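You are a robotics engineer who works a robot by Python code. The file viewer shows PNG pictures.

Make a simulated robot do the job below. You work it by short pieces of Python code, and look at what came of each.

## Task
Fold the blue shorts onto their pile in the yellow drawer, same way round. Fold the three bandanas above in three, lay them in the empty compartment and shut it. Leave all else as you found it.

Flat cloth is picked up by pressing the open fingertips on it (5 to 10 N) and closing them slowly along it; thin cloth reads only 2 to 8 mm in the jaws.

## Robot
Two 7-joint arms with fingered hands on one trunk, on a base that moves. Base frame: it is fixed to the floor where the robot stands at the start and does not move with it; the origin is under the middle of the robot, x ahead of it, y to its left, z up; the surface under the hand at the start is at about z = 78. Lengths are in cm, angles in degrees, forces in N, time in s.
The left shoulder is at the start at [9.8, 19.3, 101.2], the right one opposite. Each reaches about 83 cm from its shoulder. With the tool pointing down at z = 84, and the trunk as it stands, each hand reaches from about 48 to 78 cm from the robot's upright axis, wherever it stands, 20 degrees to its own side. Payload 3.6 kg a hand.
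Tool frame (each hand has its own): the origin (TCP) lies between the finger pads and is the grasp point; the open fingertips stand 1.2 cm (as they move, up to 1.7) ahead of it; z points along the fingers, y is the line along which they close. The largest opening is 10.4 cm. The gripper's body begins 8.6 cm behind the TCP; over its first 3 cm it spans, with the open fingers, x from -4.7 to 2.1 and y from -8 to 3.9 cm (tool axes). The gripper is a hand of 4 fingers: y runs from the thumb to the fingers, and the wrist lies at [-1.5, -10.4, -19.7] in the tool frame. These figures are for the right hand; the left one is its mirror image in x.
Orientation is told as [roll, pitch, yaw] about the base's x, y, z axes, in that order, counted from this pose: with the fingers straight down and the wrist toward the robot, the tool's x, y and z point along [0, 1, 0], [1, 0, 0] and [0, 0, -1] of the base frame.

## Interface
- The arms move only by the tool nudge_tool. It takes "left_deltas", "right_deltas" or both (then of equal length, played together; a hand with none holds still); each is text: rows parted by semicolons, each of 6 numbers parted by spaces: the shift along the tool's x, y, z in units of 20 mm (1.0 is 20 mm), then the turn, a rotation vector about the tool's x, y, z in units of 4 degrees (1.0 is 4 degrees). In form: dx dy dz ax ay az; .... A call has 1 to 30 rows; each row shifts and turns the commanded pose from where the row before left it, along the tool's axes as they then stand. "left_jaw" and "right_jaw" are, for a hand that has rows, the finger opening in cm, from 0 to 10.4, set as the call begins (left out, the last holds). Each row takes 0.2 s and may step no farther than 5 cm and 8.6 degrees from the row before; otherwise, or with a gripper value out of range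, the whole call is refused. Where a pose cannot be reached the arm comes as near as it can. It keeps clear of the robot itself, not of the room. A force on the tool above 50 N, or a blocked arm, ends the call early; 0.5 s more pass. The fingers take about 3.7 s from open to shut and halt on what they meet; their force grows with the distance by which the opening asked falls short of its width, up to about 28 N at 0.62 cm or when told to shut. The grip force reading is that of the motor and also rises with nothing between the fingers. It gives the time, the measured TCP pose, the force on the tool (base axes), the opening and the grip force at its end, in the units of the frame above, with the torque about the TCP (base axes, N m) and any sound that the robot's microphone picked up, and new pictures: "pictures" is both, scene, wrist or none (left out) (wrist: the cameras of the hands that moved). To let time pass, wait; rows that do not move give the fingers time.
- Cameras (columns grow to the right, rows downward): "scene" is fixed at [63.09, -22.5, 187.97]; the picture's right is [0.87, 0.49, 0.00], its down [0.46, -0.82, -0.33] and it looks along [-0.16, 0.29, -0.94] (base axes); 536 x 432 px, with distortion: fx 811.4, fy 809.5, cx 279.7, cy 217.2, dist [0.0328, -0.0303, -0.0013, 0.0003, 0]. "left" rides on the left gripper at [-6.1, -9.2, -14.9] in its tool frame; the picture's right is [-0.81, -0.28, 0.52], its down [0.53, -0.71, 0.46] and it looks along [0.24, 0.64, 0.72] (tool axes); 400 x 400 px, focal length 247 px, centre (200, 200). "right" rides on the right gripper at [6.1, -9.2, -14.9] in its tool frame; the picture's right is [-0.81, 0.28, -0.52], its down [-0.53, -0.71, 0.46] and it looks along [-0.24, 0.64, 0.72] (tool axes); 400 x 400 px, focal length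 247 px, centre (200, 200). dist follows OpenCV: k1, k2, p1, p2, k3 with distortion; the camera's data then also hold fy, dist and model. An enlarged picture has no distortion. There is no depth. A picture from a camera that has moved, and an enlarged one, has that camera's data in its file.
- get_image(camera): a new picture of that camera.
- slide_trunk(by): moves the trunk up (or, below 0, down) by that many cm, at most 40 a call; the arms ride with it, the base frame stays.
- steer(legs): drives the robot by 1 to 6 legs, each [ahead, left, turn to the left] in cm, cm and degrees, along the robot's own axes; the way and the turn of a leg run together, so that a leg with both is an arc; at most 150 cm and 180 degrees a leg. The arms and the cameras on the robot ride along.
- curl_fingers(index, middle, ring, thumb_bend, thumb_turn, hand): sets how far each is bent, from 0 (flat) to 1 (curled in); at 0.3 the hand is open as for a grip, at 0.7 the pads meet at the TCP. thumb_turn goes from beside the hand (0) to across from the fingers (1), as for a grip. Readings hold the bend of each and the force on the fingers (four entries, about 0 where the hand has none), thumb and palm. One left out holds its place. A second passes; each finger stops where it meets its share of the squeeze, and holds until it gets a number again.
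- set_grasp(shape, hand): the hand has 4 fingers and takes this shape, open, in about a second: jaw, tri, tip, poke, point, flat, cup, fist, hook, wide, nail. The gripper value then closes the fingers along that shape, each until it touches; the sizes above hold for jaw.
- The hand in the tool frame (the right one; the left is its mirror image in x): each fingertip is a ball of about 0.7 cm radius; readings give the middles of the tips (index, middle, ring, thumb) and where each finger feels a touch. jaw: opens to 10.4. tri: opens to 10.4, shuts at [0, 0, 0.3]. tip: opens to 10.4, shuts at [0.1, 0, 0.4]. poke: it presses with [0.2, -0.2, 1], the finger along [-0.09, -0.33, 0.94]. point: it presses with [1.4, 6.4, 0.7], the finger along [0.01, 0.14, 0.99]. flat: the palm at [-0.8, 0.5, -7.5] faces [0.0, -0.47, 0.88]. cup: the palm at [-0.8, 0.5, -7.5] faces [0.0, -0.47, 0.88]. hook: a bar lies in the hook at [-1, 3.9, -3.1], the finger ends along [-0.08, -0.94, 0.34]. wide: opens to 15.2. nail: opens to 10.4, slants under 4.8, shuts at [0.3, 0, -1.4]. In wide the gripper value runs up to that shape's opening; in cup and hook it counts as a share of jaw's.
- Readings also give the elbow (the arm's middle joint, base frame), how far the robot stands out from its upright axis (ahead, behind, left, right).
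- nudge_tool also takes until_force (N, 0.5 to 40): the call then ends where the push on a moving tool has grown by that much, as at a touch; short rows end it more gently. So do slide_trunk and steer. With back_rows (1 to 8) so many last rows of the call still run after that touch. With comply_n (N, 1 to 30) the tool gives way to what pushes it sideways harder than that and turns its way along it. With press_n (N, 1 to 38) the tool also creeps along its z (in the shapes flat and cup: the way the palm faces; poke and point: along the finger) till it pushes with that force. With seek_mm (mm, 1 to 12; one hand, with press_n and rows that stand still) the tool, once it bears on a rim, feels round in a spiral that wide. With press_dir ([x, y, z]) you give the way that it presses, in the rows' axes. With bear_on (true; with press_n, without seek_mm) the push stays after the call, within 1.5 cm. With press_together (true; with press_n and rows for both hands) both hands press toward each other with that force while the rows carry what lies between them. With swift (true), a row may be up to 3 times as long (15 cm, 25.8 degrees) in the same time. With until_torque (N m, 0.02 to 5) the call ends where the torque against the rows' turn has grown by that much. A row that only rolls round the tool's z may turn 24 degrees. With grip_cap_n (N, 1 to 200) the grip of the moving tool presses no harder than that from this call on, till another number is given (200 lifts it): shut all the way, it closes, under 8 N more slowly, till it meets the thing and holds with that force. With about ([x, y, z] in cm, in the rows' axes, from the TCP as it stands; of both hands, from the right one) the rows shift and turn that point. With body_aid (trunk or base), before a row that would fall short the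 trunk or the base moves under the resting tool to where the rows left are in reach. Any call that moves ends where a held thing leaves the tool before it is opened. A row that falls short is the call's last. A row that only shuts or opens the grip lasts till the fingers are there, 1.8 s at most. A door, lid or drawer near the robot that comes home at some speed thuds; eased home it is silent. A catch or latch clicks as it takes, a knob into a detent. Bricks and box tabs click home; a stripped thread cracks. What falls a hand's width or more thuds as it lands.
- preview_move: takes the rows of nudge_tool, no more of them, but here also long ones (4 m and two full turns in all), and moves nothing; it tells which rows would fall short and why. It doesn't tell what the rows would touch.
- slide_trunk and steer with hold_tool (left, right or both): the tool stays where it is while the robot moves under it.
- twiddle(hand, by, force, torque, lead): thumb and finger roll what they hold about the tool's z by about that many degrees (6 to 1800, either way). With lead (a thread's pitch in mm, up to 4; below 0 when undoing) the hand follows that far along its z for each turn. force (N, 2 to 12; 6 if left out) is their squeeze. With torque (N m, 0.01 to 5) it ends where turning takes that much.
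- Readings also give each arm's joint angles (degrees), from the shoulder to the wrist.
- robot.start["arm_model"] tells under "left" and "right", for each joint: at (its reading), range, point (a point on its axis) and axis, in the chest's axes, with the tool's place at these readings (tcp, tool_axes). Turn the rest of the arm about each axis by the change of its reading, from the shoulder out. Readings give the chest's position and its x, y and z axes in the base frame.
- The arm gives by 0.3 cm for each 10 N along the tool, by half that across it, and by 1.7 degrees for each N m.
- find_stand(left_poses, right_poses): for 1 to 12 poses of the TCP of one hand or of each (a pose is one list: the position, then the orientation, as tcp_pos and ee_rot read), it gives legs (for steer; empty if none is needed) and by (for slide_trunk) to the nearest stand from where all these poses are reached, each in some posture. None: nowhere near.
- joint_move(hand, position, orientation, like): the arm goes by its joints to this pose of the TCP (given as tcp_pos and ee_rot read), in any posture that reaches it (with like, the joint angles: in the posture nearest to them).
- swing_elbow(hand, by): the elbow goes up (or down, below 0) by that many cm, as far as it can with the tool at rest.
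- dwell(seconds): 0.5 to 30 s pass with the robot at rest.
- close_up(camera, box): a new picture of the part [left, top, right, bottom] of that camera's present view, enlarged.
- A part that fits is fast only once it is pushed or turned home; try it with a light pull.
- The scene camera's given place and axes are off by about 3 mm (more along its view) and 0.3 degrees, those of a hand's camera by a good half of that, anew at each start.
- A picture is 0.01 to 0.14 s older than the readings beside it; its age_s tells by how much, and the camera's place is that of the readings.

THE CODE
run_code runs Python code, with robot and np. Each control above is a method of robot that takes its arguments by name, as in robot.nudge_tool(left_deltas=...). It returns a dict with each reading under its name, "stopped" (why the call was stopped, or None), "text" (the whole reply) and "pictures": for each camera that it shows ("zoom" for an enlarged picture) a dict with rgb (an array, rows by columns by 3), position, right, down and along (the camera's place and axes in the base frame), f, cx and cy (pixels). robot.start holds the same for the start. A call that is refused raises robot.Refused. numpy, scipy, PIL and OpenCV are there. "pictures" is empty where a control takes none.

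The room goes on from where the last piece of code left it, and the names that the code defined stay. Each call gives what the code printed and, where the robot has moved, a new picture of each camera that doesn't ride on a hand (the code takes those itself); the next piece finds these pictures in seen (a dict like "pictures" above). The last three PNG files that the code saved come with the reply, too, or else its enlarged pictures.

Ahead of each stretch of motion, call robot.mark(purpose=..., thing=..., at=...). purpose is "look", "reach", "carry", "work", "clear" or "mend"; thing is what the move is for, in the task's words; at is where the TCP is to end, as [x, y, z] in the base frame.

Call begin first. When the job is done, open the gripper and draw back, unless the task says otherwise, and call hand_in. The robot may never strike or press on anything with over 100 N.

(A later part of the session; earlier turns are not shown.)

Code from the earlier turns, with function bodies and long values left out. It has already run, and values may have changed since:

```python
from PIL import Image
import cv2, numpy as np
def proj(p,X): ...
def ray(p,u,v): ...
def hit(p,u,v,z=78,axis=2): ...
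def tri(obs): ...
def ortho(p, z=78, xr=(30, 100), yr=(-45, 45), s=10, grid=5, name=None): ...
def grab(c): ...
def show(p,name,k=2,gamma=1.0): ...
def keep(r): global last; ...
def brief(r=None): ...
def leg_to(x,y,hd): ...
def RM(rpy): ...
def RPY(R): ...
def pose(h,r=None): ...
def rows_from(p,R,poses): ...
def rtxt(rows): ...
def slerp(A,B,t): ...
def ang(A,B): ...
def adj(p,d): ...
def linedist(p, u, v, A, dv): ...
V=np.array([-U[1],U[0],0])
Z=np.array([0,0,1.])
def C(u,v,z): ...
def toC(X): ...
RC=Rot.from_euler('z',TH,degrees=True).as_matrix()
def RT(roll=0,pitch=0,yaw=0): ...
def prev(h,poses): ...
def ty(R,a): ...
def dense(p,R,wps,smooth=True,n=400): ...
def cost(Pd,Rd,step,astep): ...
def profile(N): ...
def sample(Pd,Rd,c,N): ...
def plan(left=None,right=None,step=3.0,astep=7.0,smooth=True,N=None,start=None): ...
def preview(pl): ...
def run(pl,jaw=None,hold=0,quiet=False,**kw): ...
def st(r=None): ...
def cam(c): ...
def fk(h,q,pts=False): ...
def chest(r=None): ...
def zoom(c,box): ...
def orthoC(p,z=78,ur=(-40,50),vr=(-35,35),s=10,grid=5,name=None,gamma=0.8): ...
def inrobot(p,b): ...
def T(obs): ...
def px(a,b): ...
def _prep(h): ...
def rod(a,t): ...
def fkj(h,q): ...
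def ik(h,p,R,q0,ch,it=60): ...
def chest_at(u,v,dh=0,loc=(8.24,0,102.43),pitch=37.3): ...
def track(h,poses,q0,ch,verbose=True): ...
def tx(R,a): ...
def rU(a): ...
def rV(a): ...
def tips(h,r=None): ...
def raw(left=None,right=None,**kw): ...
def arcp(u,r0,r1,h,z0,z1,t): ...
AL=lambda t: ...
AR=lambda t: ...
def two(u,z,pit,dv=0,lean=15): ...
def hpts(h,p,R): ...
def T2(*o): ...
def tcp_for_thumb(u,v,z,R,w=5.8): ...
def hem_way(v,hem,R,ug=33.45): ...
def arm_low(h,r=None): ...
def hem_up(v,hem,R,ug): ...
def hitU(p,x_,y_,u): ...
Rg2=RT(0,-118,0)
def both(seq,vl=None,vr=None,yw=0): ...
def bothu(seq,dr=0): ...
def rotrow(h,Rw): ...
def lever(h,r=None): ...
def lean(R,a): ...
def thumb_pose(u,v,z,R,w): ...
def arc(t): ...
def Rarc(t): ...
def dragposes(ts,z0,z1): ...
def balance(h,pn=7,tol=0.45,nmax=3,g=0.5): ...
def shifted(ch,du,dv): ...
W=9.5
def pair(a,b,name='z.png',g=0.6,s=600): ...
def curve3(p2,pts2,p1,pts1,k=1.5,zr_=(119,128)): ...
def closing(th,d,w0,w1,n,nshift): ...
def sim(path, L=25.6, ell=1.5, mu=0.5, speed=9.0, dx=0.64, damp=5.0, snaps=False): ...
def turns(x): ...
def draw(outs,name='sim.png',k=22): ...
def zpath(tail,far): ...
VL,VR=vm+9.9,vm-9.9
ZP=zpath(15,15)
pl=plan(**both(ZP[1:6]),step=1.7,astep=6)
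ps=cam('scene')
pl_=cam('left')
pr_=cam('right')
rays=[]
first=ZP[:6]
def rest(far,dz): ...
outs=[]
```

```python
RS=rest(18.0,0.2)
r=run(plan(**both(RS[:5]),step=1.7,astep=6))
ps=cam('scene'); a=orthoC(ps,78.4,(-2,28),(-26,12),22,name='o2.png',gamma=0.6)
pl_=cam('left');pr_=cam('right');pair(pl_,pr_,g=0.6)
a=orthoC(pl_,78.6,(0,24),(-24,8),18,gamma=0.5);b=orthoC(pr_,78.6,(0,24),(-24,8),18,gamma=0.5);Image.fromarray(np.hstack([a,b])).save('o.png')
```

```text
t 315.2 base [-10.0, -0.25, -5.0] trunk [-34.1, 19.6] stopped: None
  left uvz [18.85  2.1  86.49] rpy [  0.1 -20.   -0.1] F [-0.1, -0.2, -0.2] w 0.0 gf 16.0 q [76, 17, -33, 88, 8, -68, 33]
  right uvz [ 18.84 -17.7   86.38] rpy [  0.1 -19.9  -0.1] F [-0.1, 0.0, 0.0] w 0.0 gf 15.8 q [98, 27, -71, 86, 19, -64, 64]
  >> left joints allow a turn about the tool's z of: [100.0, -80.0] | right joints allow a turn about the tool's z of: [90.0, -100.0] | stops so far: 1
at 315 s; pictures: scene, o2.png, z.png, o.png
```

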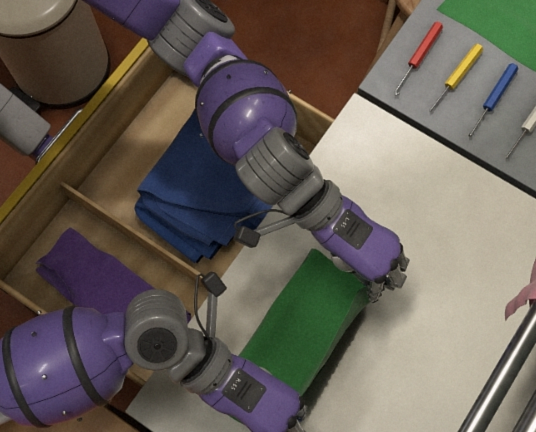

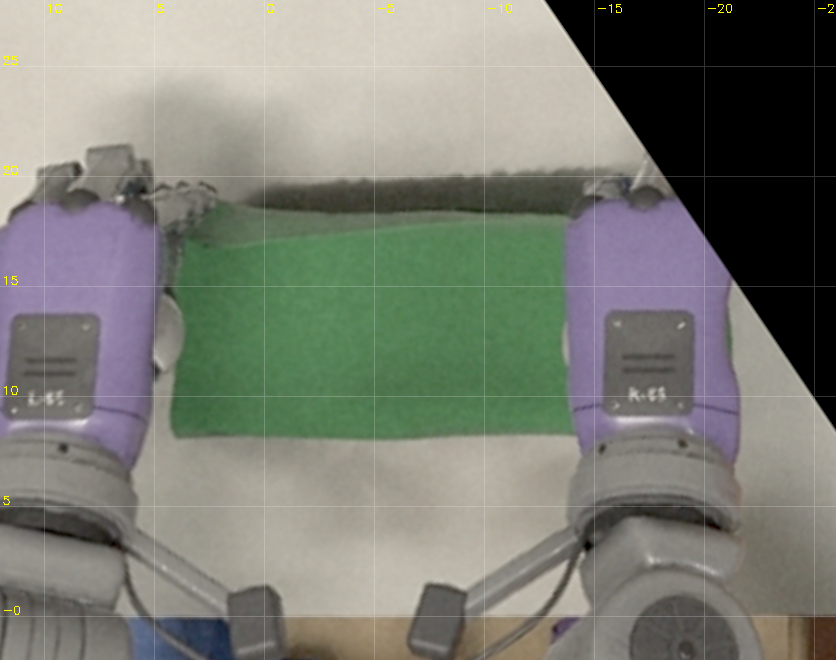

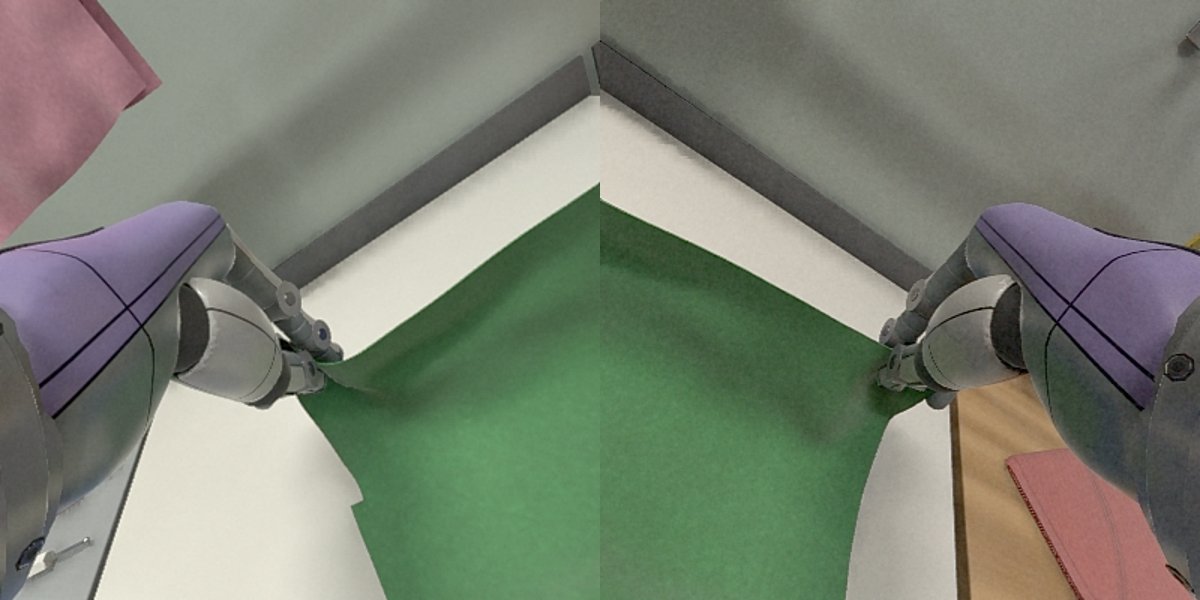

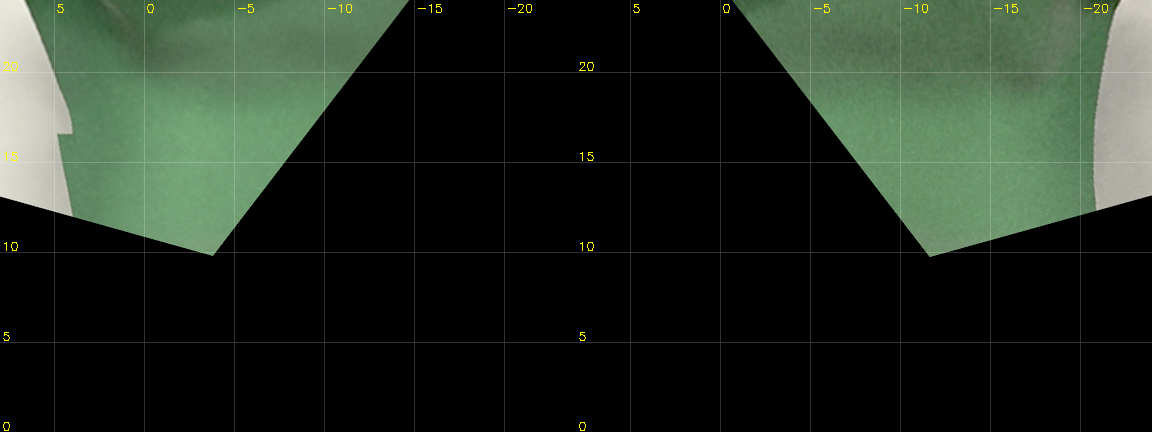

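```python
r=run(plan(**both([(16.7,84.6,-27),(13.9,82.7,-33),(11.7,81.1,-35)]),step=1.5,astep=5))
ps=cam('scene'); a=orthoC(ps,78.6,(-2,28),(-26,12),22,name='o2.png',gamma=0.6)
pl_=cam('left');pr_=cam('right');pair(pl_,pr_,g=0.6)
print(tips('left'),tips('right'))
```

```text
t 317.4 base [-10.0, -0.25, -5.0] trunk [-34.1, 19.6] stopped: None
  left uvz [11.7   2.14 81.1 ] rpy [ -0.2 -35.1   0.5] F [-0.2, -0.3, -0.4] w 0.0 gf 16.0 q [52, 22, -33, 106, -17, -53, 48]
  right uvz [ 11.72 -17.68  81.18] rpy [  0.1 -34.9   0. ] F [0.5, 0.0, 0.0] w 0.0 gf 15.8 q [82, 34, -75, 104, -15, -66, 84]
  >> left joints allow a turn about the tool's z of: [70.0, -70.0] | right joints allow a turn about the tool's z of: [170.0, -90.0] | stops so far: 1
[[12.11  0.82 80.96]
 [12.06  3.26 80.95]
 [11.65  4.78 81.13]
 [11.65  2.11 80.72]] [[ 12.41 -16.86  80.94]
 [ 12.29 -18.9   80.87]
 [ 11.64 -20.36  81.1 ]
 [ 11.75 -17.83  80.9 ]]
at 318 s; pictures: scene, o2.png, z.png
```

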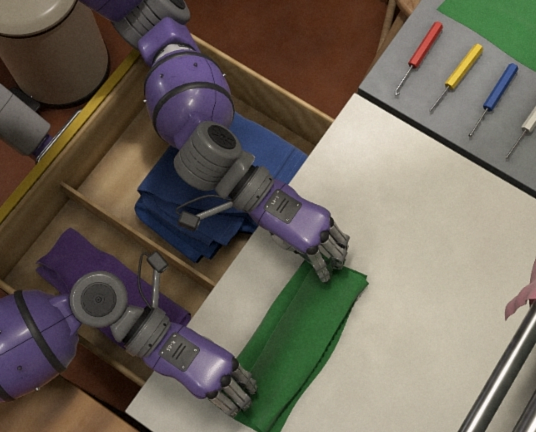

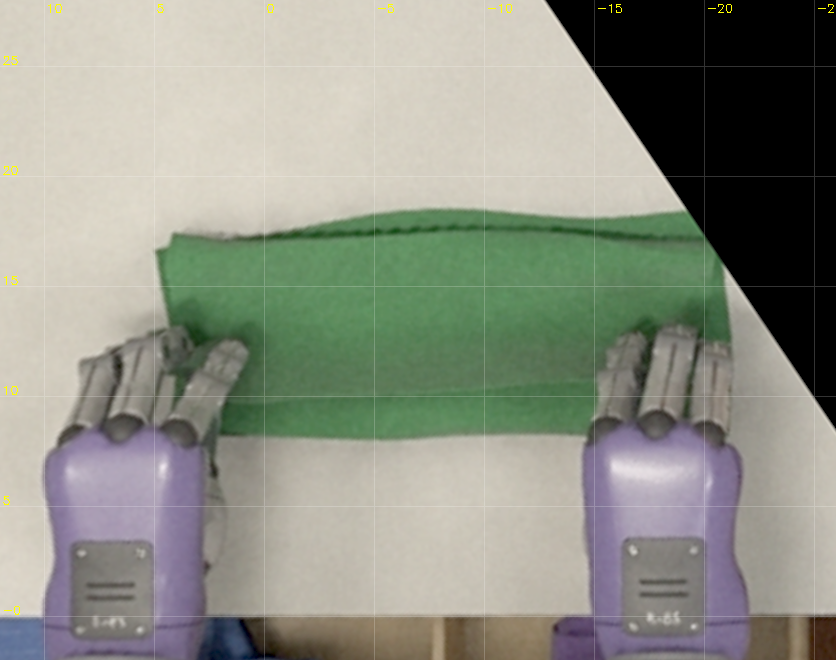

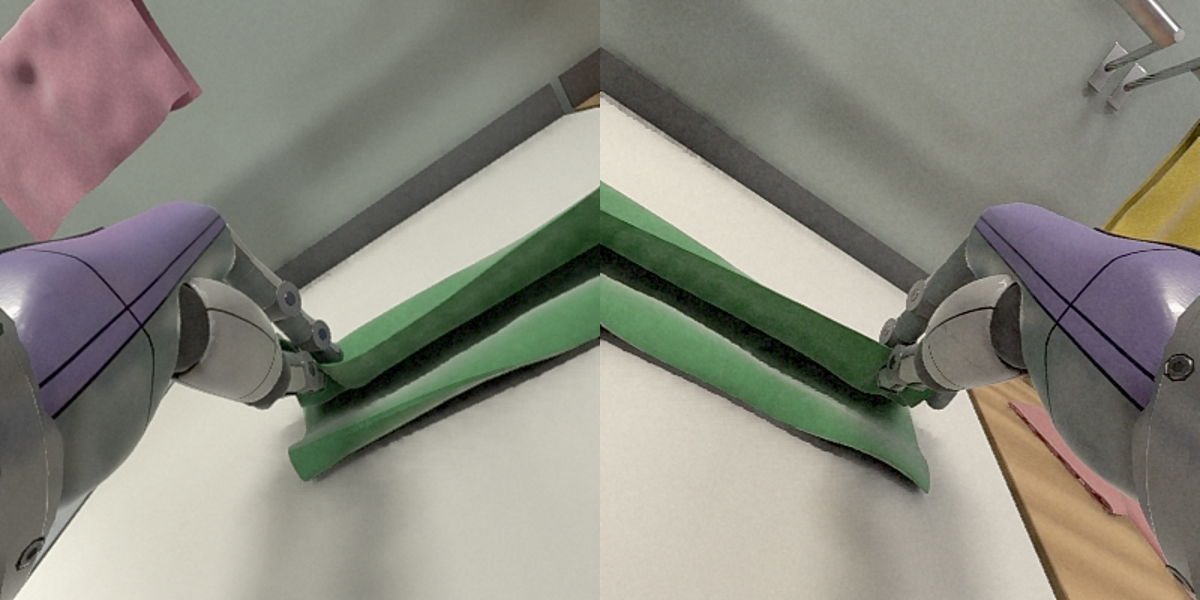

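```python
robot.mark(purpose='clear',thing='green bandana',at=C(5,VR,83).tolist())
def release(u0,z0,wend=3.0):
    out={}
    for h,v in (('left',VL),('right',VR)):
        R=RT(0,-35,0);ps_=[]
        for k,(du,dz) in enumerate([(-0.1,0),(-0.4,0),(-0.8,-0.05),(-1.4,-0.1),(-2.2,-0.15),(-3.2,-0.2),(-4.3,-0.2),(-5.3,-0.1),(-6.1,0.3),(-6.5,0.8)]):
            w_=min(wend,max(0,0.56*(k+1)-0.6))
            ps_.append((C(u0+du,v,z0+dz)+R[:,1]*w_/2,R))
        out[h]=ps_
    return out
r=run(release(11.7,81.1),jaw={'left':3.0,'right':3.0})
ps=cam('scene'); a=orthoC(ps,78.6,(-2,28),(-26,12),22,name='o2.png',gamma=0.6)
pl_=cam('left');pr_=cam('right');pair(pl_,pr_,g=0.6)
print(tips('left'),tips('right'))
```

```text
t 320.0 base [-10.0, -0.25, -5.0] trunk [-34.1, 19.6] stopped: None
  left uvz [ 6.47  2.08 82.7 ] rpy [ -0.2 -35.1  -0. ] F [-0.1, -0.1, -0.5] w 2.85 gf 0.1 q [46, 26, -33, 119, -18, -60, 48]
  right uvz [  6.4  -17.69  82.73] rpy [  0.1 -34.9   0. ] F [0.1, 0.0, -0.2] w 2.96 gf 0.0 q [80, 38, -76, 117, -16, -75, 83]
  >> left joints allow a turn about the tool's z of: [300.0, -70.0] | right joints allow a turn about the tool's z of: [120.0, -90.0] | stops so far: 1
[[ 8.5   1.47 83.63]
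 [ 8.48  3.17 83.6 ]
 [ 8.32  4.94 83.99]
 [ 4.8   2.08 81.17]] [[  8.44 -17.08  83.69]
 [  8.42 -18.82  83.7 ]
 [  8.13 -20.48  84.01]
 [  4.69 -17.72  81.18]]
at 320 s; pictures: scene, o2.png, z.png
```

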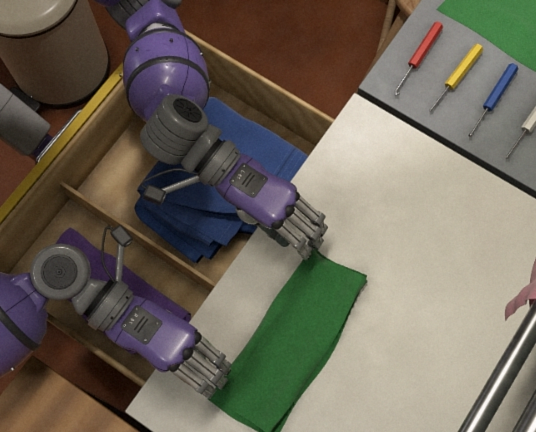

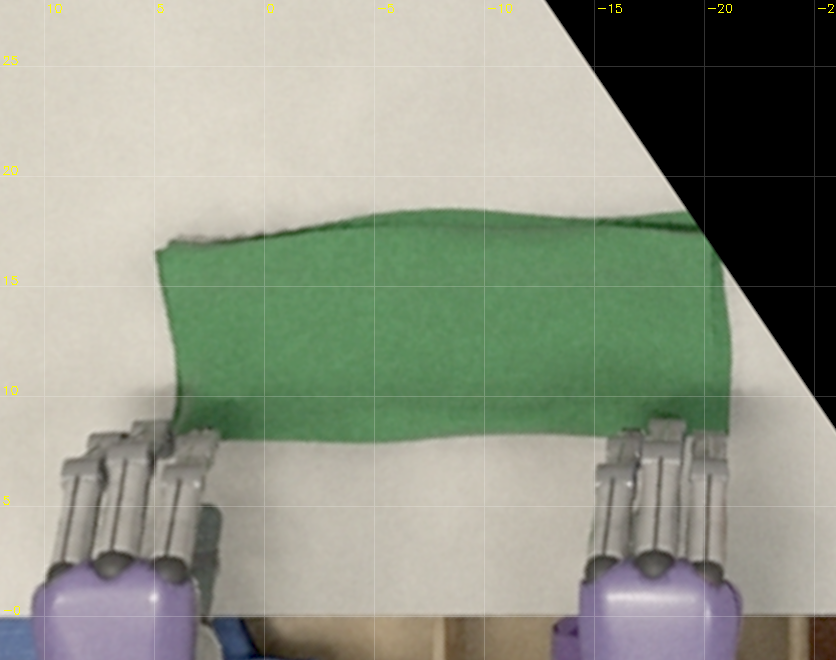

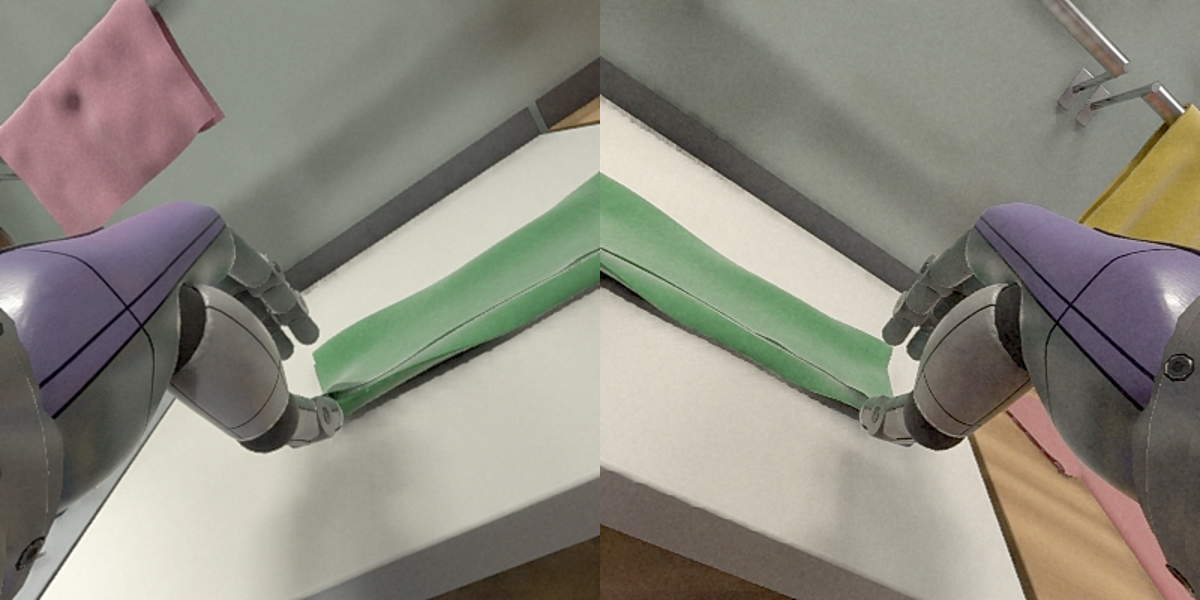

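```python
for yaw,ln in ((90,0),(90,5),(90,10),(84,0),(80,0),(80,4),(75,0)):
    R=lean(RT(0,0,yaw),-ln)
    t=prev('right',[(C(8,-17,85),RT(0,-20,40)),(C(12.9,-15,79.3),R)])
    print(yaw,ln,RPY(RC.T@R).round(1),t.split('\n')[0][:150])
PV={'left':23.1,'right':4.4};PH={'left':99.9,'right':101.3}
S2=(10,16)
ch0=chest_at(-41.5,6.5)
for h in PV:
    g=[(tcp_for_thumb(u,PV[h],PH[h]+dz,Rg2,W),Rg2) for u,dz in ((28,-1.4),(33.8,-1.4),(33.8,2.4))]
    track(h,g,[88,18,-38,83,-111,-44,128],ch0)
```

```text
90 0 [ 0.  0. 90.] every row is in reach
90 5 [-5.  0. 90.] every row is in reach
90 10 [-10.   0.  90.] every row is in reach
84 0 [ 0.  0. 84.] every row is in reach
80 0 [ 0.  0. 80.] every row is in reach
80 4 [-4.  0. 80.] every row is in reach
75 0 [ 0.  0. 75.] every row is in reach
   left [ 25.  23. 103.] q [78, 30, -43, 88, -116, -60, 138] err 0.0 0.0 elb [-12.  40.  81.] wr [13. 25. 85.]
   left [ 31.  23. 103.] q [89, 26, -52, 69, -115, -65, 146] err 0.0 0.0 elb [-8. 37. 85.] wr [18. 25. 85.]
   left [ 31.  23. 107.] q [93, 28, -53, 73, -109, -62, 142] err 0.0 0.0 elb [-7. 38. 87.] wr [18. 25. 89.]
   right [ 25.   4. 105.] q [82, 10, -47, 81, -121, -57, 126] err 0.0 0.0 elb [ -9. -16.  80.] wr [13.  3. 86.]
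   right [ 31.   4. 105.] q [92, 6, -50, 61, -121, -63, 136] err 0.0 0.0 elb [ -5. -14.  84.] wr [18.  3. 86.]
   right [ 31.   4. 109.] q [94, 7, -49, 65, -118, -59, 132] err 0.0 0.0 elb [ -5. -14.  86.] wr [18.  3. 90.]
at 320 s; pictures: scene
```

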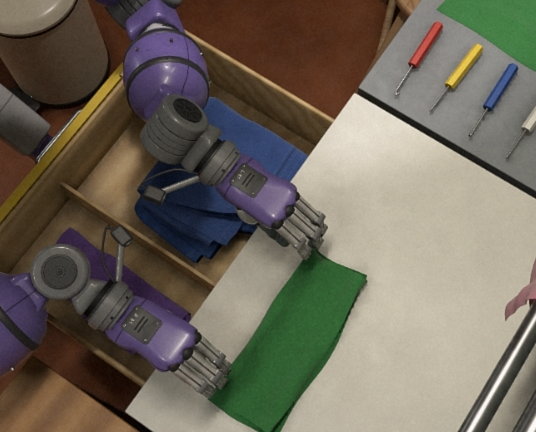

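```python
Rp=RT(-1.0,0.3,90)
preL=(tcp_for_thumb(18,7.1,110.5,Rg2,W),Rg2)
robot.mark(purpose='reach',thing='green bandana: pinch its end',at=C(12.9,-15,79.3).tolist())
pl=plan(right=[(C(8.5,-17,85),RT(0,-22,35)),(C(12.3,-15.3,83.5),RT(-1,-3,82)),(C(12.9,-15.0,79.9),Rp)],left=[(C(7,4,92),RT(0,-50,0)),(C(11,6,106),RT(0,-85,0)),preL],step=3.5,astep=7.5)
t=preview(pl);print(len(pl['left']),t)
if 'every row' in t:
    r=run(pl,jaw={'right':5.5,'left':W})
    r=raw(right=[np.zeros(6)]*6,press_n=7,grip_cap_n=10)
    print(tips('right'),lever('right'))
    balance('right',g=0.4)
    z=zoom('right',[90,150,290,350]); show(z,'z.png',1.5,0.6)
```

```text
15 every row is in reach
t 323.6 base [-10.0, -0.25, -5.0] trunk [-34.1, 19.6] stopped: None
  left uvz [ 15.21   6.99 115.4 ] rpy [179.9 -62.1 180. ] F [0.1, -0.6, -0.1] w 9.63 gf 0.1 q [72, 23, -32, 84, -126, -50, 144]
  right uvz [ 12.85 -14.99  79.95] rpy [-1.1  0.1 90. ] F [0.3, -0.1, -0.2] w 5.3 gf 0.0 q [111, 14, -89, 36, 121, -68, -78]
  >> left joints allow a turn about the tool's z of: [280.0, -210.0] | right joints allow a turn about the tool's z of: [40.0, 0.0] | stops so far: 1
t 325.3 base [-10.0, -0.25, -5.0] trunk [-34.1, 19.6] stopped: None
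  left uvz [ 15.18   6.98 115.4 ] rpy [180.  -62.2 180. ] F [0.0, -0.5, -0.3] w 9.63 gf 0.1 q [72, 23, -32, 84, -126, -50, 144]
  right uvz [ 12.94 -14.97  79.27] rpy [-1.2  0.  89.9] F [-1.5, -0.4, 6.7] w 5.5 gf 0.0 q [110, 13, -88, 34, 121, -68, -79]
[[ 12.36 -11.54  78.84]
 [ 14.09 -11.63  78.9 ]
 [ 15.8  -11.46  79.33]
 [ 12.95 -18.57  78.95]] (0.16, 6.7)
at 325 s; pictures: scene, z.png
```

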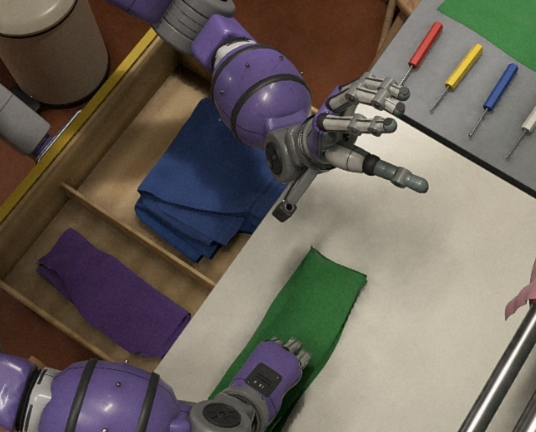

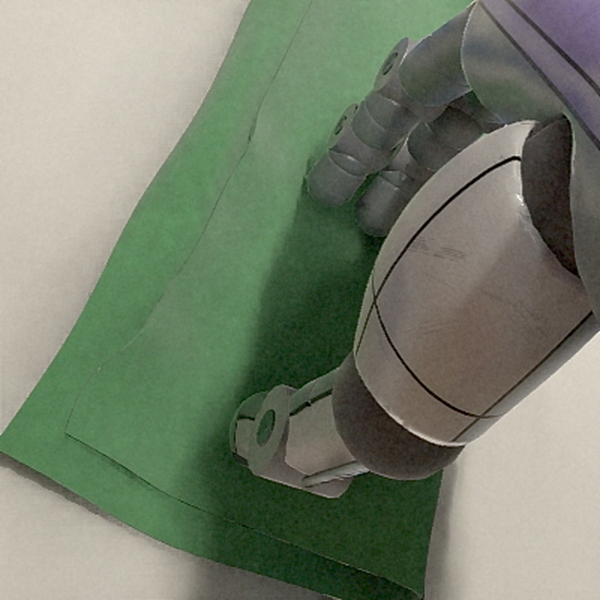

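```python
r=raw(right=[np.array([0,0,0,-0.15/4,0,0])]*6+[np.zeros(6)]*5,right_jaw=0,press_n=7)
print(tips('right'),lever('right'))
z=zoom('right',[90,150,290,350]); show(z,'z0.png',1.3,0.6)
robot.mark(purpose='carry',thing='green bandana',at=C(-21,-15,66).tolist())
p,R=pose('right')
r=run({'right':[(p+dz*Z+du*V,R) for dz,du in ((0.6,0),(1.4,0.05),(2.4,0.2),(3.6,0.4))]})
z=zoom('right',[90,150,290,350]); show(z,'z.png',1.5,0.6)
z=zoom('scene',[170,230,400,432]); show(z,'z2.png',1.3,0.7)
```

```text
t 328.0 base [-10.0, -0.25, -5.0] trunk [-34.1, 19.6] stopped: None
  left uvz [ 15.18   6.99 115.42] rpy [180.  -62.2 180. ] F [0.0, -0.3, -0.4] w 9.63 gf 0.2 q [72, 23, -32, 85, -125, -50, 144]
  right uvz [ 12.94 -14.99  79.37] rpy [-1.1 -0.3 89.8] F [0.1, -0.7, 7.1] w 0.0 gf 10.1 q [110, 13, -88, 34, 121, -68, -79]
[[ 12.35 -14.83  78.92]
 [ 14.   -14.66  79.01]
 [ 15.74 -14.99  79.3 ]
 [ 13.1  -16.36  78.94]] (-0.74, 7.1)
t 329.5 base [-10.0, -0.25, -5.0] trunk [-34.0, 19.6] stopped: None
  left uvz [ 15.24   6.99 115.39] rpy [180.  -62.2 180. ] F [0.1, -0.3, -0.2] w 9.63 gf 0.0 q [72, 23, -32, 85, -125, -50, 144]
  right uvz [ 12.93 -14.58  82.58] rpy [-1.1 -0.4 89.8] F [0.1, -0.2, -0.1] w 0.0 gf 9.8 q [113, 15, -87, 39, 120, -69, -75]
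  >> right joints allow a turn about the tool's z of: [40.0, 0.0] | stops so far: 1
at 329 s; pictures: scene, z0.png, z.png, z2.png
```

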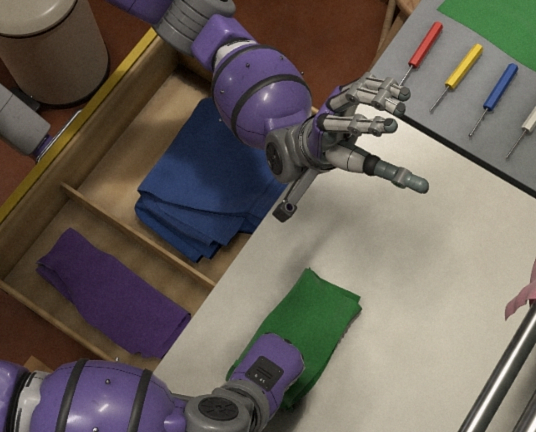

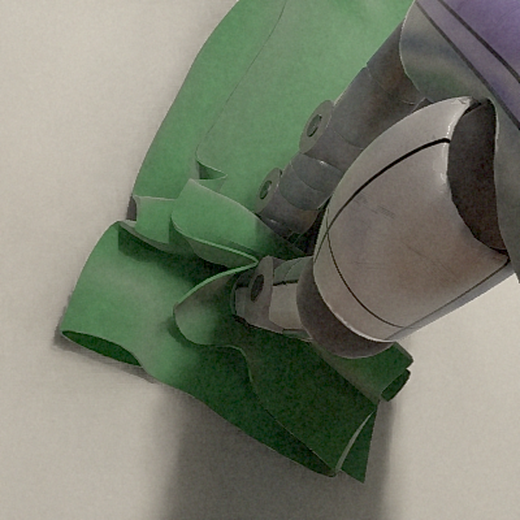

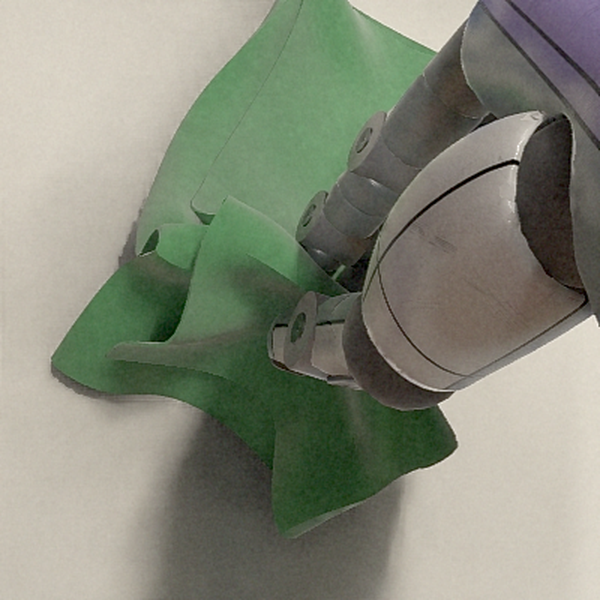

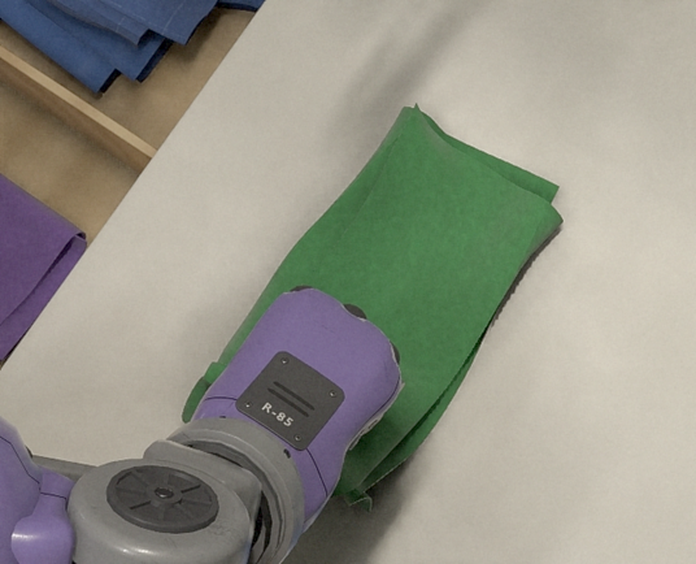

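```python
r=run(plan(right=[(C(11.8,-14.2,85.5),RT(0,-2,80)),(C(9.5,-14.2,88.5),RT(0,-3,66))],step=1.6,astep=6))
z=zoom('right',[70,150,290,370]); show(z,'z.png',1.6,0.6)
z=zoom('scene',[150,250,380,432]); show(z,'z2.png',1.3,0.7)
```

```text
t 331.4 base [-10.0, -0.25, -5.0] trunk [-34.0, 19.6] stopped: None
  left uvz [ 15.25   6.99 115.38] rpy [179.9 -62.2 180. ] F [0.0, -0.4, -0.4] w 9.63 gf 0.1 q [72, 23, -32, 85, -125, -50, 144]
  right uvz [  9.42 -14.2   88.57] rpy [ 0.2 -3.4 66.1] F [0.0, 0.0, -0.6] w 0.0 gf 9.6 q [122, 33, -96, 79, 109, -47, -28]
  >> right joints allow a turn about the tool's z of: [170.0, -50.0] | stops so far: 1
at 332 s; pictures: scene, z.png, z2.png
```

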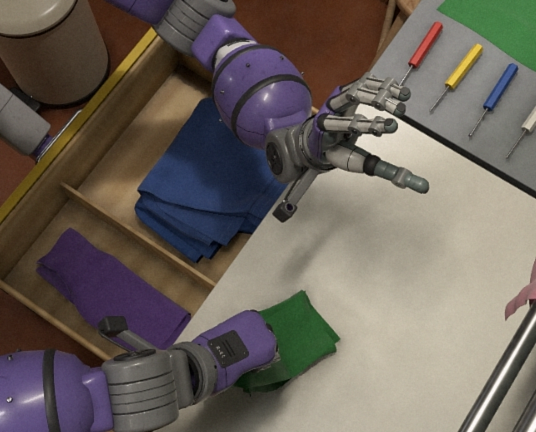

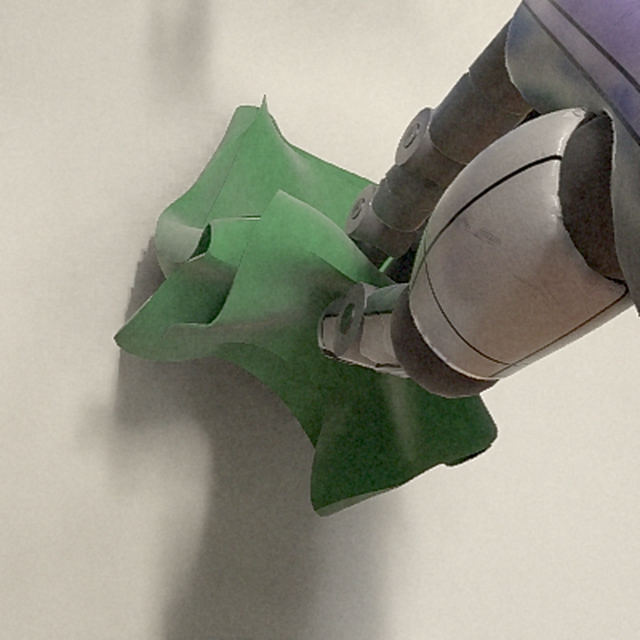

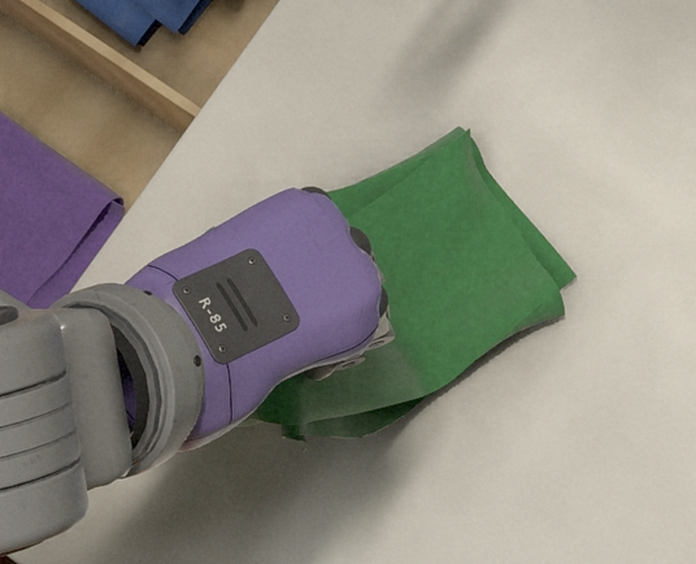

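```python
way=[(C(4,-14.8,94),RT(0,-6,35)),(C(-1.5,-15,97),RT(0,-8,10)),(C(-4.2,-15,93),RT(0,-8,0)),(C(-3.8,-15,87),RT(0,-8,0))]
pl=plan(right=way,step=2.0,astep=6)
t=preview(pl);print(t)
if 'every row' in t:
    r=run(pl)
    z=zoom('scene',[60,230,260,410]); show(z,'z2.png',1.4,0.6)
    z=zoom('right',[60,170,280,390]); show(z,'z.png',1.6,0.6)
```

```text
every row is in reach
t 335.5 base [-10.0, -0.25, -5.0] trunk [-34.0, 19.6] stopped: None
  left uvz [ 15.25   6.99 115.39] rpy [180.  -62.2 180. ] F [0.1, -0.5, -0.3] w 9.63 gf 0.1 q [72, 23, -32, 85, -125, -50, 144]
  right uvz [ -3.75 -15.05  86.95] rpy [-0.3 -8.  -0. ] F [0.2, -0.2, -0.5] w 0.0 gf 9.7 q [133, 33, -114, 131, 40, -82, 109]
  >> right joints allow a turn about the tool's z of: [80.0, -60.0] | stops so far: 1
at 336 s; pictures: scene, z2.png, z.png
```

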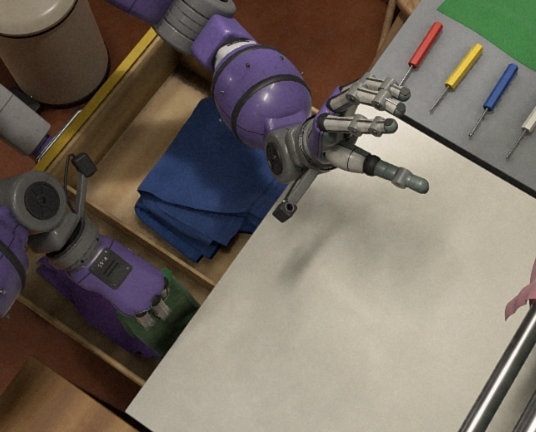

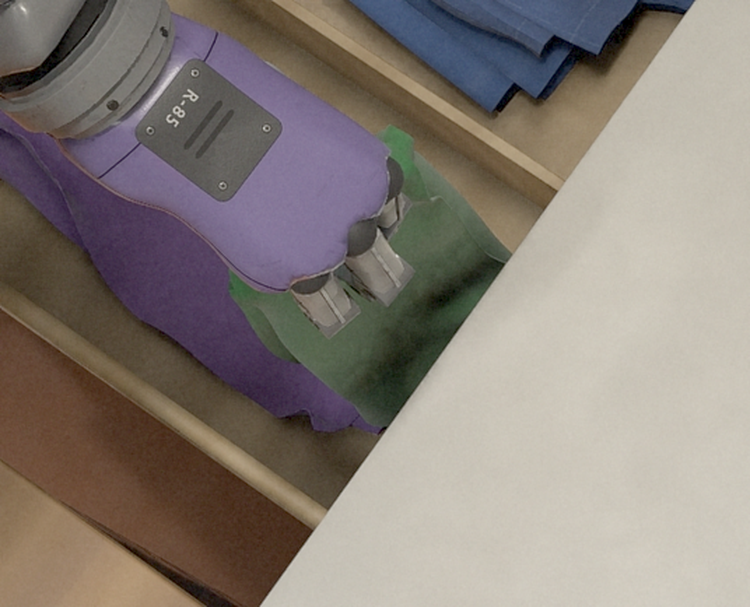

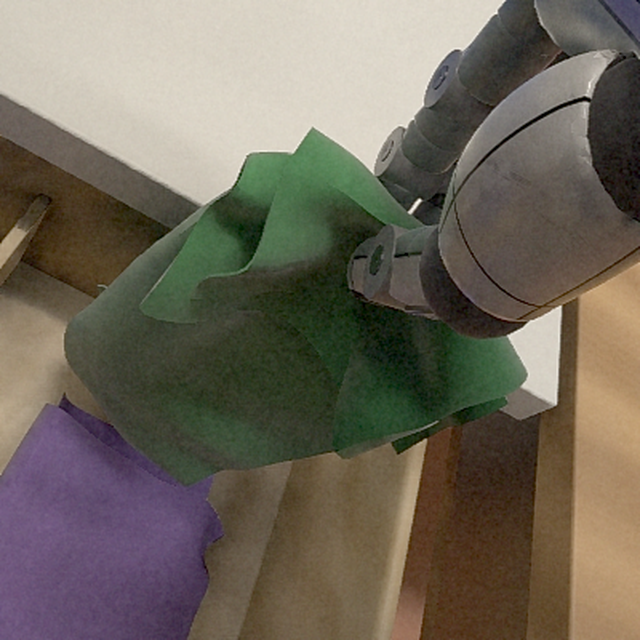

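```python
way=[(C(-3.7,-15,84.3),RT(0,-7,0)),(C(-6,-15,82.3),RT(0,-6.5,0)),(C(-9.5,-15,79.6),RT(0,-6,0)),(C(-14,-15,75.6),RT(0,-5,0)),(C(-18.3,-15,71.8),RT(0,-4,0)),(C(-21.4,-15,69.6),RT(0,-3,0))]
pl=plan(right=way,step=1.7,astep=6)
t=preview(pl);print(t)
if 'every row' in t:
    r=run(pl)
    z=zoom('scene',[0,190,230,400]); show(z,'z2.png',1.5,0.6)
    z=zoom('right',[60,120,300,360]); show(z,'z.png',1.6,0.6)
```

```text
every row is in reach
t 340.5 base [-10.0, -0.25, -5.0] trunk [-34.0, 19.6] stopped: None
  left uvz [ 15.25   6.98 115.38] rpy [180.  -62.2 180. ] F [0.1, -0.3, -0.3] w 9.63 gf 0.1 q [72, 23, -32, 84, -126, -50, 144]
  right uvz [-21.42 -14.99  69.58] rpy [-0.3 -3.1  0.1] F [0.2, -0.3, -0.5] w 0.0 gf 10.0 q [102, 20, -133, 137, 9, -102, 132]
  >> right joints allow a turn about the tool's z of: [40.0, -90.0] | stops so far: 1
at 341 s; pictures: scene, z2.png, z.png
```

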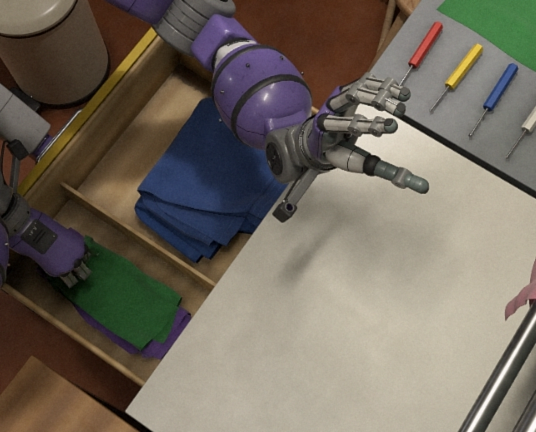

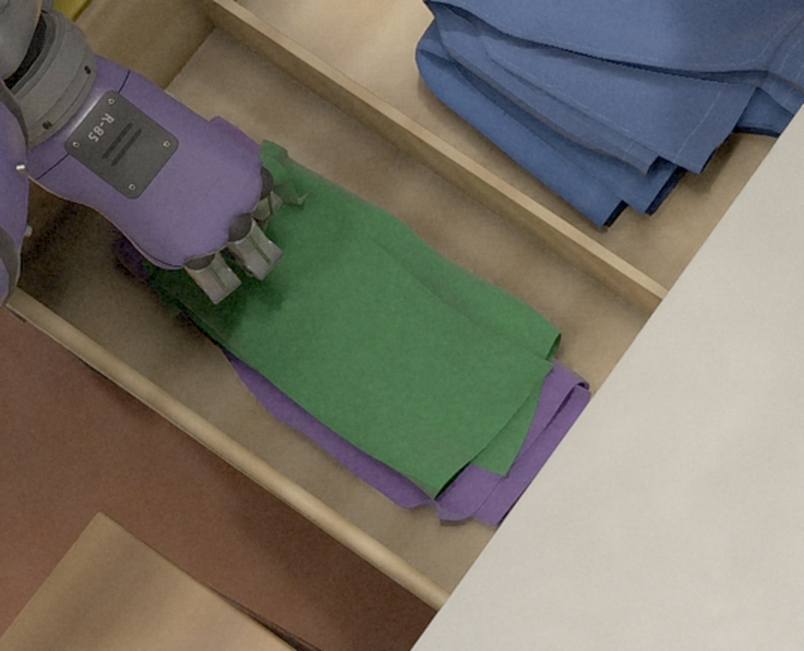

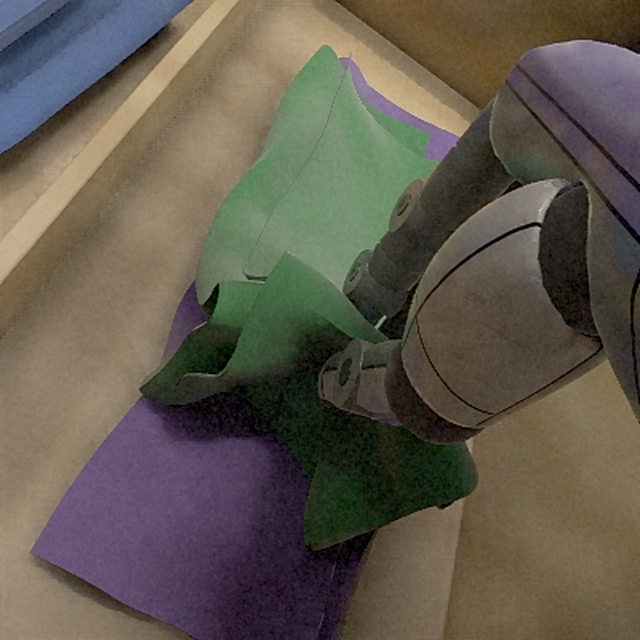

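```python
pl=plan(right=[(C(-20.9,-15,67.6),RT(-0.5,-2,0)),(C(-20.3,-15,65.6),RT(-1,-1,0))],N=5)
r=run(pl,quiet=True)
r=raw(right=[np.zeros(6)]*5,press_n=4.5)
print(tips('right'),lever('right'))
z=zoom('right',[70,150,290,370]); show(z,'z.png',1.5,0.55)
```

```text
>> right joints allow a turn about the tool's z of: [50.0, -90.0] | stops so far: 1
t 343.2 base [-10.0, -0.25, -5.0] trunk [-34.0, 19.6] stopped: None
  left uvz [ 15.24   6.98 115.38] rpy [180.  -62.2 180. ] F [-0.1, -0.6, -0.2] w 9.63 gf 0.1 q [72, 23, -32, 85, -125, -50, 144]
  right uvz [-20.26 -14.94  65.25] rpy [-0.7 -1.1 -0.1] F [-0.5, 0.0, 2.3] w 0.0 gf 10.4 q [95, 24, -129, 128, 5, -95, 125]
[[-19.96 -14.47  64.78]
 [-20.06 -16.    64.83]
 [-20.26 -17.74  65.16]
 [-21.39 -15.03  64.94]] (-1.66, 2.3)
at 343 s; pictures: scene, z.png
```

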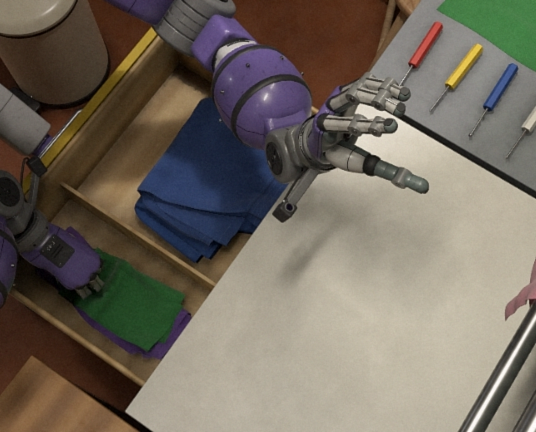

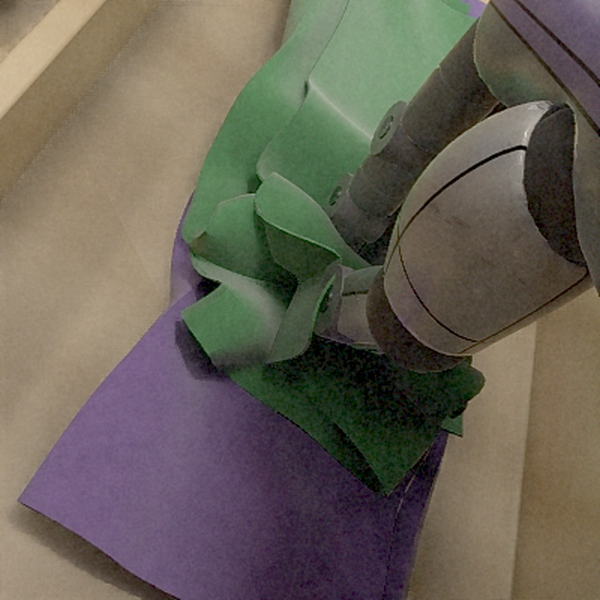

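```python
robot.mark(purpose='clear',thing='green bandana',at=C(-23,-15,65.2).tolist())
rows=[np.array([0,-0.05,0,0.1/4,0,0])]+[np.array([0,-0.14,0,0.1/4,0,0])]*4+[np.zeros(6)]
r=raw(right=rows,right_jaw=2.7,press_n=4.5)
print(tips('right'),lever('right'))
z=zoom('right',[70,150,290,370]); show(z,'z.png',1.5,0.55)
```

```text
t 344.7 base [-10.0, -0.25, -5.0] trunk [-34.0, 19.6] stopped: None
  left uvz [ 15.25   6.98 115.38] rpy [180.  -62.2 180. ] F [0.0, -0.6, -0.2] w 9.63 gf 0.0 q [72, 23, -32, 85, -125, -50, 144]
  right uvz [-21.45 -14.98  65.08] rpy [-0.6 -0.4 -0.1] F [0.3, -0.2, -0.2] w 2.69 gf 0.1 q [94, 24, -129, 129, 5, -96, 126]
[[-19.41 -14.39  64.75]
 [-19.29 -16.08  64.71]
 [-19.38 -17.82  65.02]
 [-23.69 -14.96  64.7 ]] (16.2, -0.2)
at 345 s; pictures: scene, z.png
```

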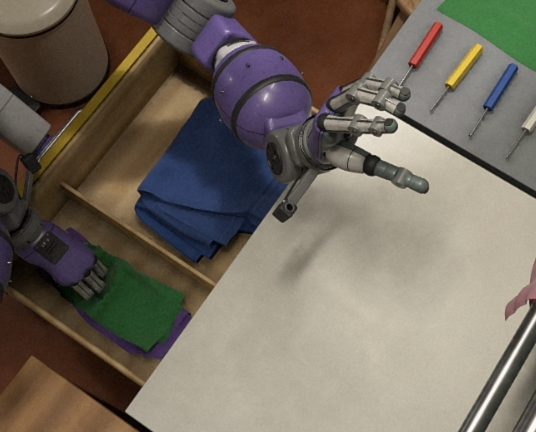

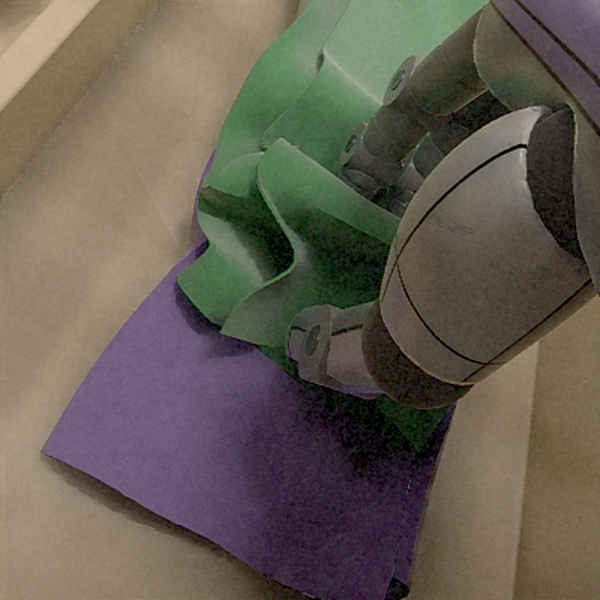

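```python
a=orthoC(z,64.0,(-31,-13),(-22,-7),45,grid=1,name='o.png',gamma=0.45)
z2=zoom('right',[120,220,240,340]); show(z2,'z.png',1.8,0.4)
print(r['text'][-400:])
```

```text
, -129.4, 128.9, 4.7, -96.0, 125.6]
right_elbow: [20.4, -32.99, 95.0]
right joints allow a turn about the tool's z of: [50.0, -90.0]
trunk travel left (down, up): [-34.0, 19.6]
robot x, y, heading: [-10.0, -0.25, -5.0]
stands out: [71.0, 28.0, 38.0, 37.0]
chest position: [-3.6, -0.85, 111.79]
chest axes: [[0.8429, -0.0704, -0.5334], [0.0832, 0.9965, 0.0], [0.5315, -0.0444, 0.8459]]
stops so far: 1
at 345 s; pictures: o.png, z.png
```

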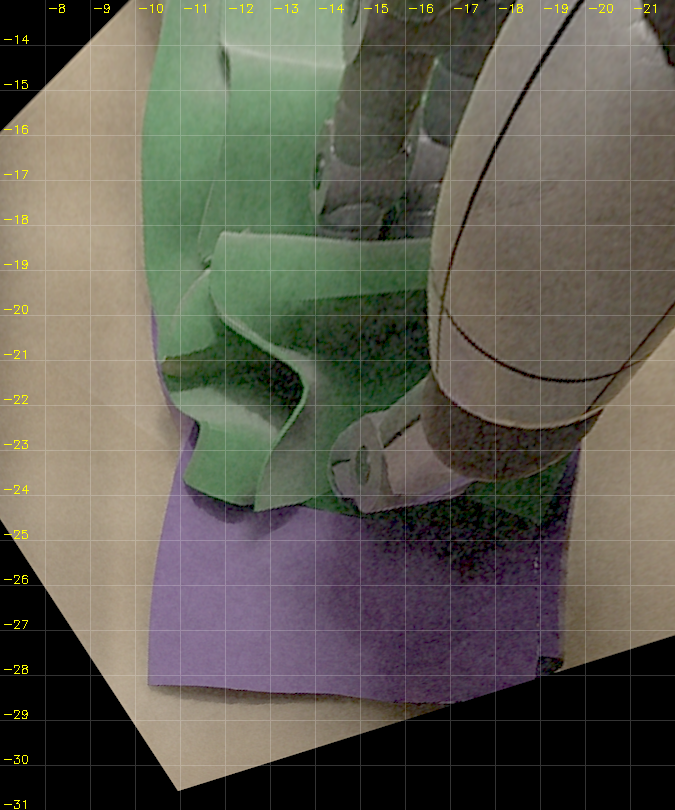

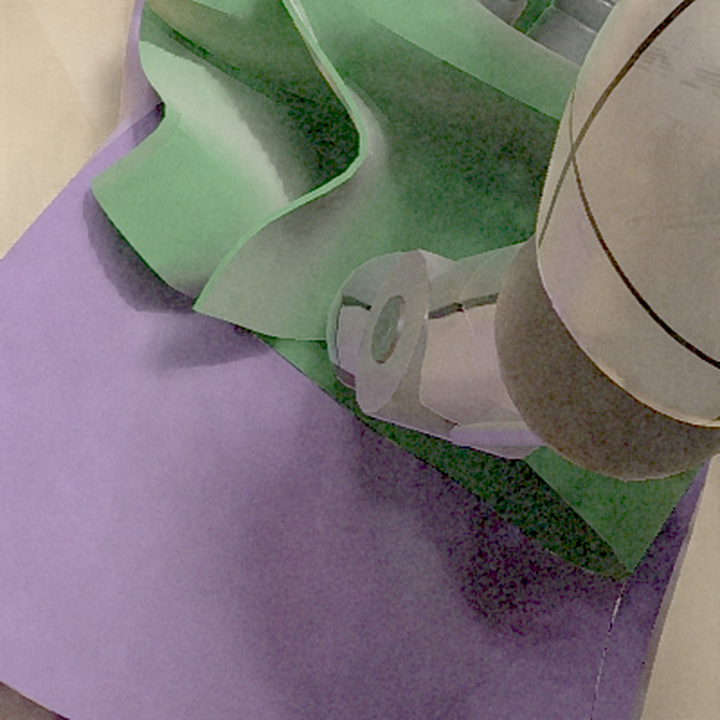

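```python
robot.mark(purpose='work',thing='green bandana: spread the ridge flat',at=C(-22.6,-15,65).tolist())
Rq=RT(-1,-0.8,0)
r=run({'right':[(C(-21.3,-15,65.7),Rq),(C(-20.7,-15,65.8),Rq),(C(-20.5,-15,65.3),Rq),(C(-20.5,-15,65.05),Rq)]},quiet=True)
r=raw(right=[np.zeros(6)]*6,press_n=5)
print(tips('right'),lever('right'))
balance('right',pn=5,g=0.5)
z=zoom('right',[70,150,290,370]); show(z,'z.png',1.5,0.5)
```

```text
>> right joints allow a turn about the tool's z of: [60.0, -90.0] | stops so far: 1
t 347.8 base [-10.0, -0.25, -5.0] trunk [-33.9, 19.7] stopped: None
  left uvz [ 15.22   6.99 115.39] rpy [180.  -62.2 180. ] F [0.1, -0.7, -0.3] w 9.63 gf 0.1 q [72, 23, -32, 85, -125, -50, 144]
  right uvz [-20.5  -15.01  64.68] rpy [-0.9 -0.6 -0.1] F [-0.3, -0.3, 6.4] w 2.5 gf 0.0 q [94, 25, -128, 127, 5, -94, 124]
[[-18.47 -14.46  64.24]
 [-18.49 -16.18  64.29]
 [-18.42 -17.85  64.65]
 [-22.55 -15.01  64.31]] (-2.09, 6.4)
  bal [-1.2 -0.1 -0.1] (-0.33, 3.8) [64.19 64.25 64.61 64.3 ]
at 349 s; pictures: scene, z.png
```

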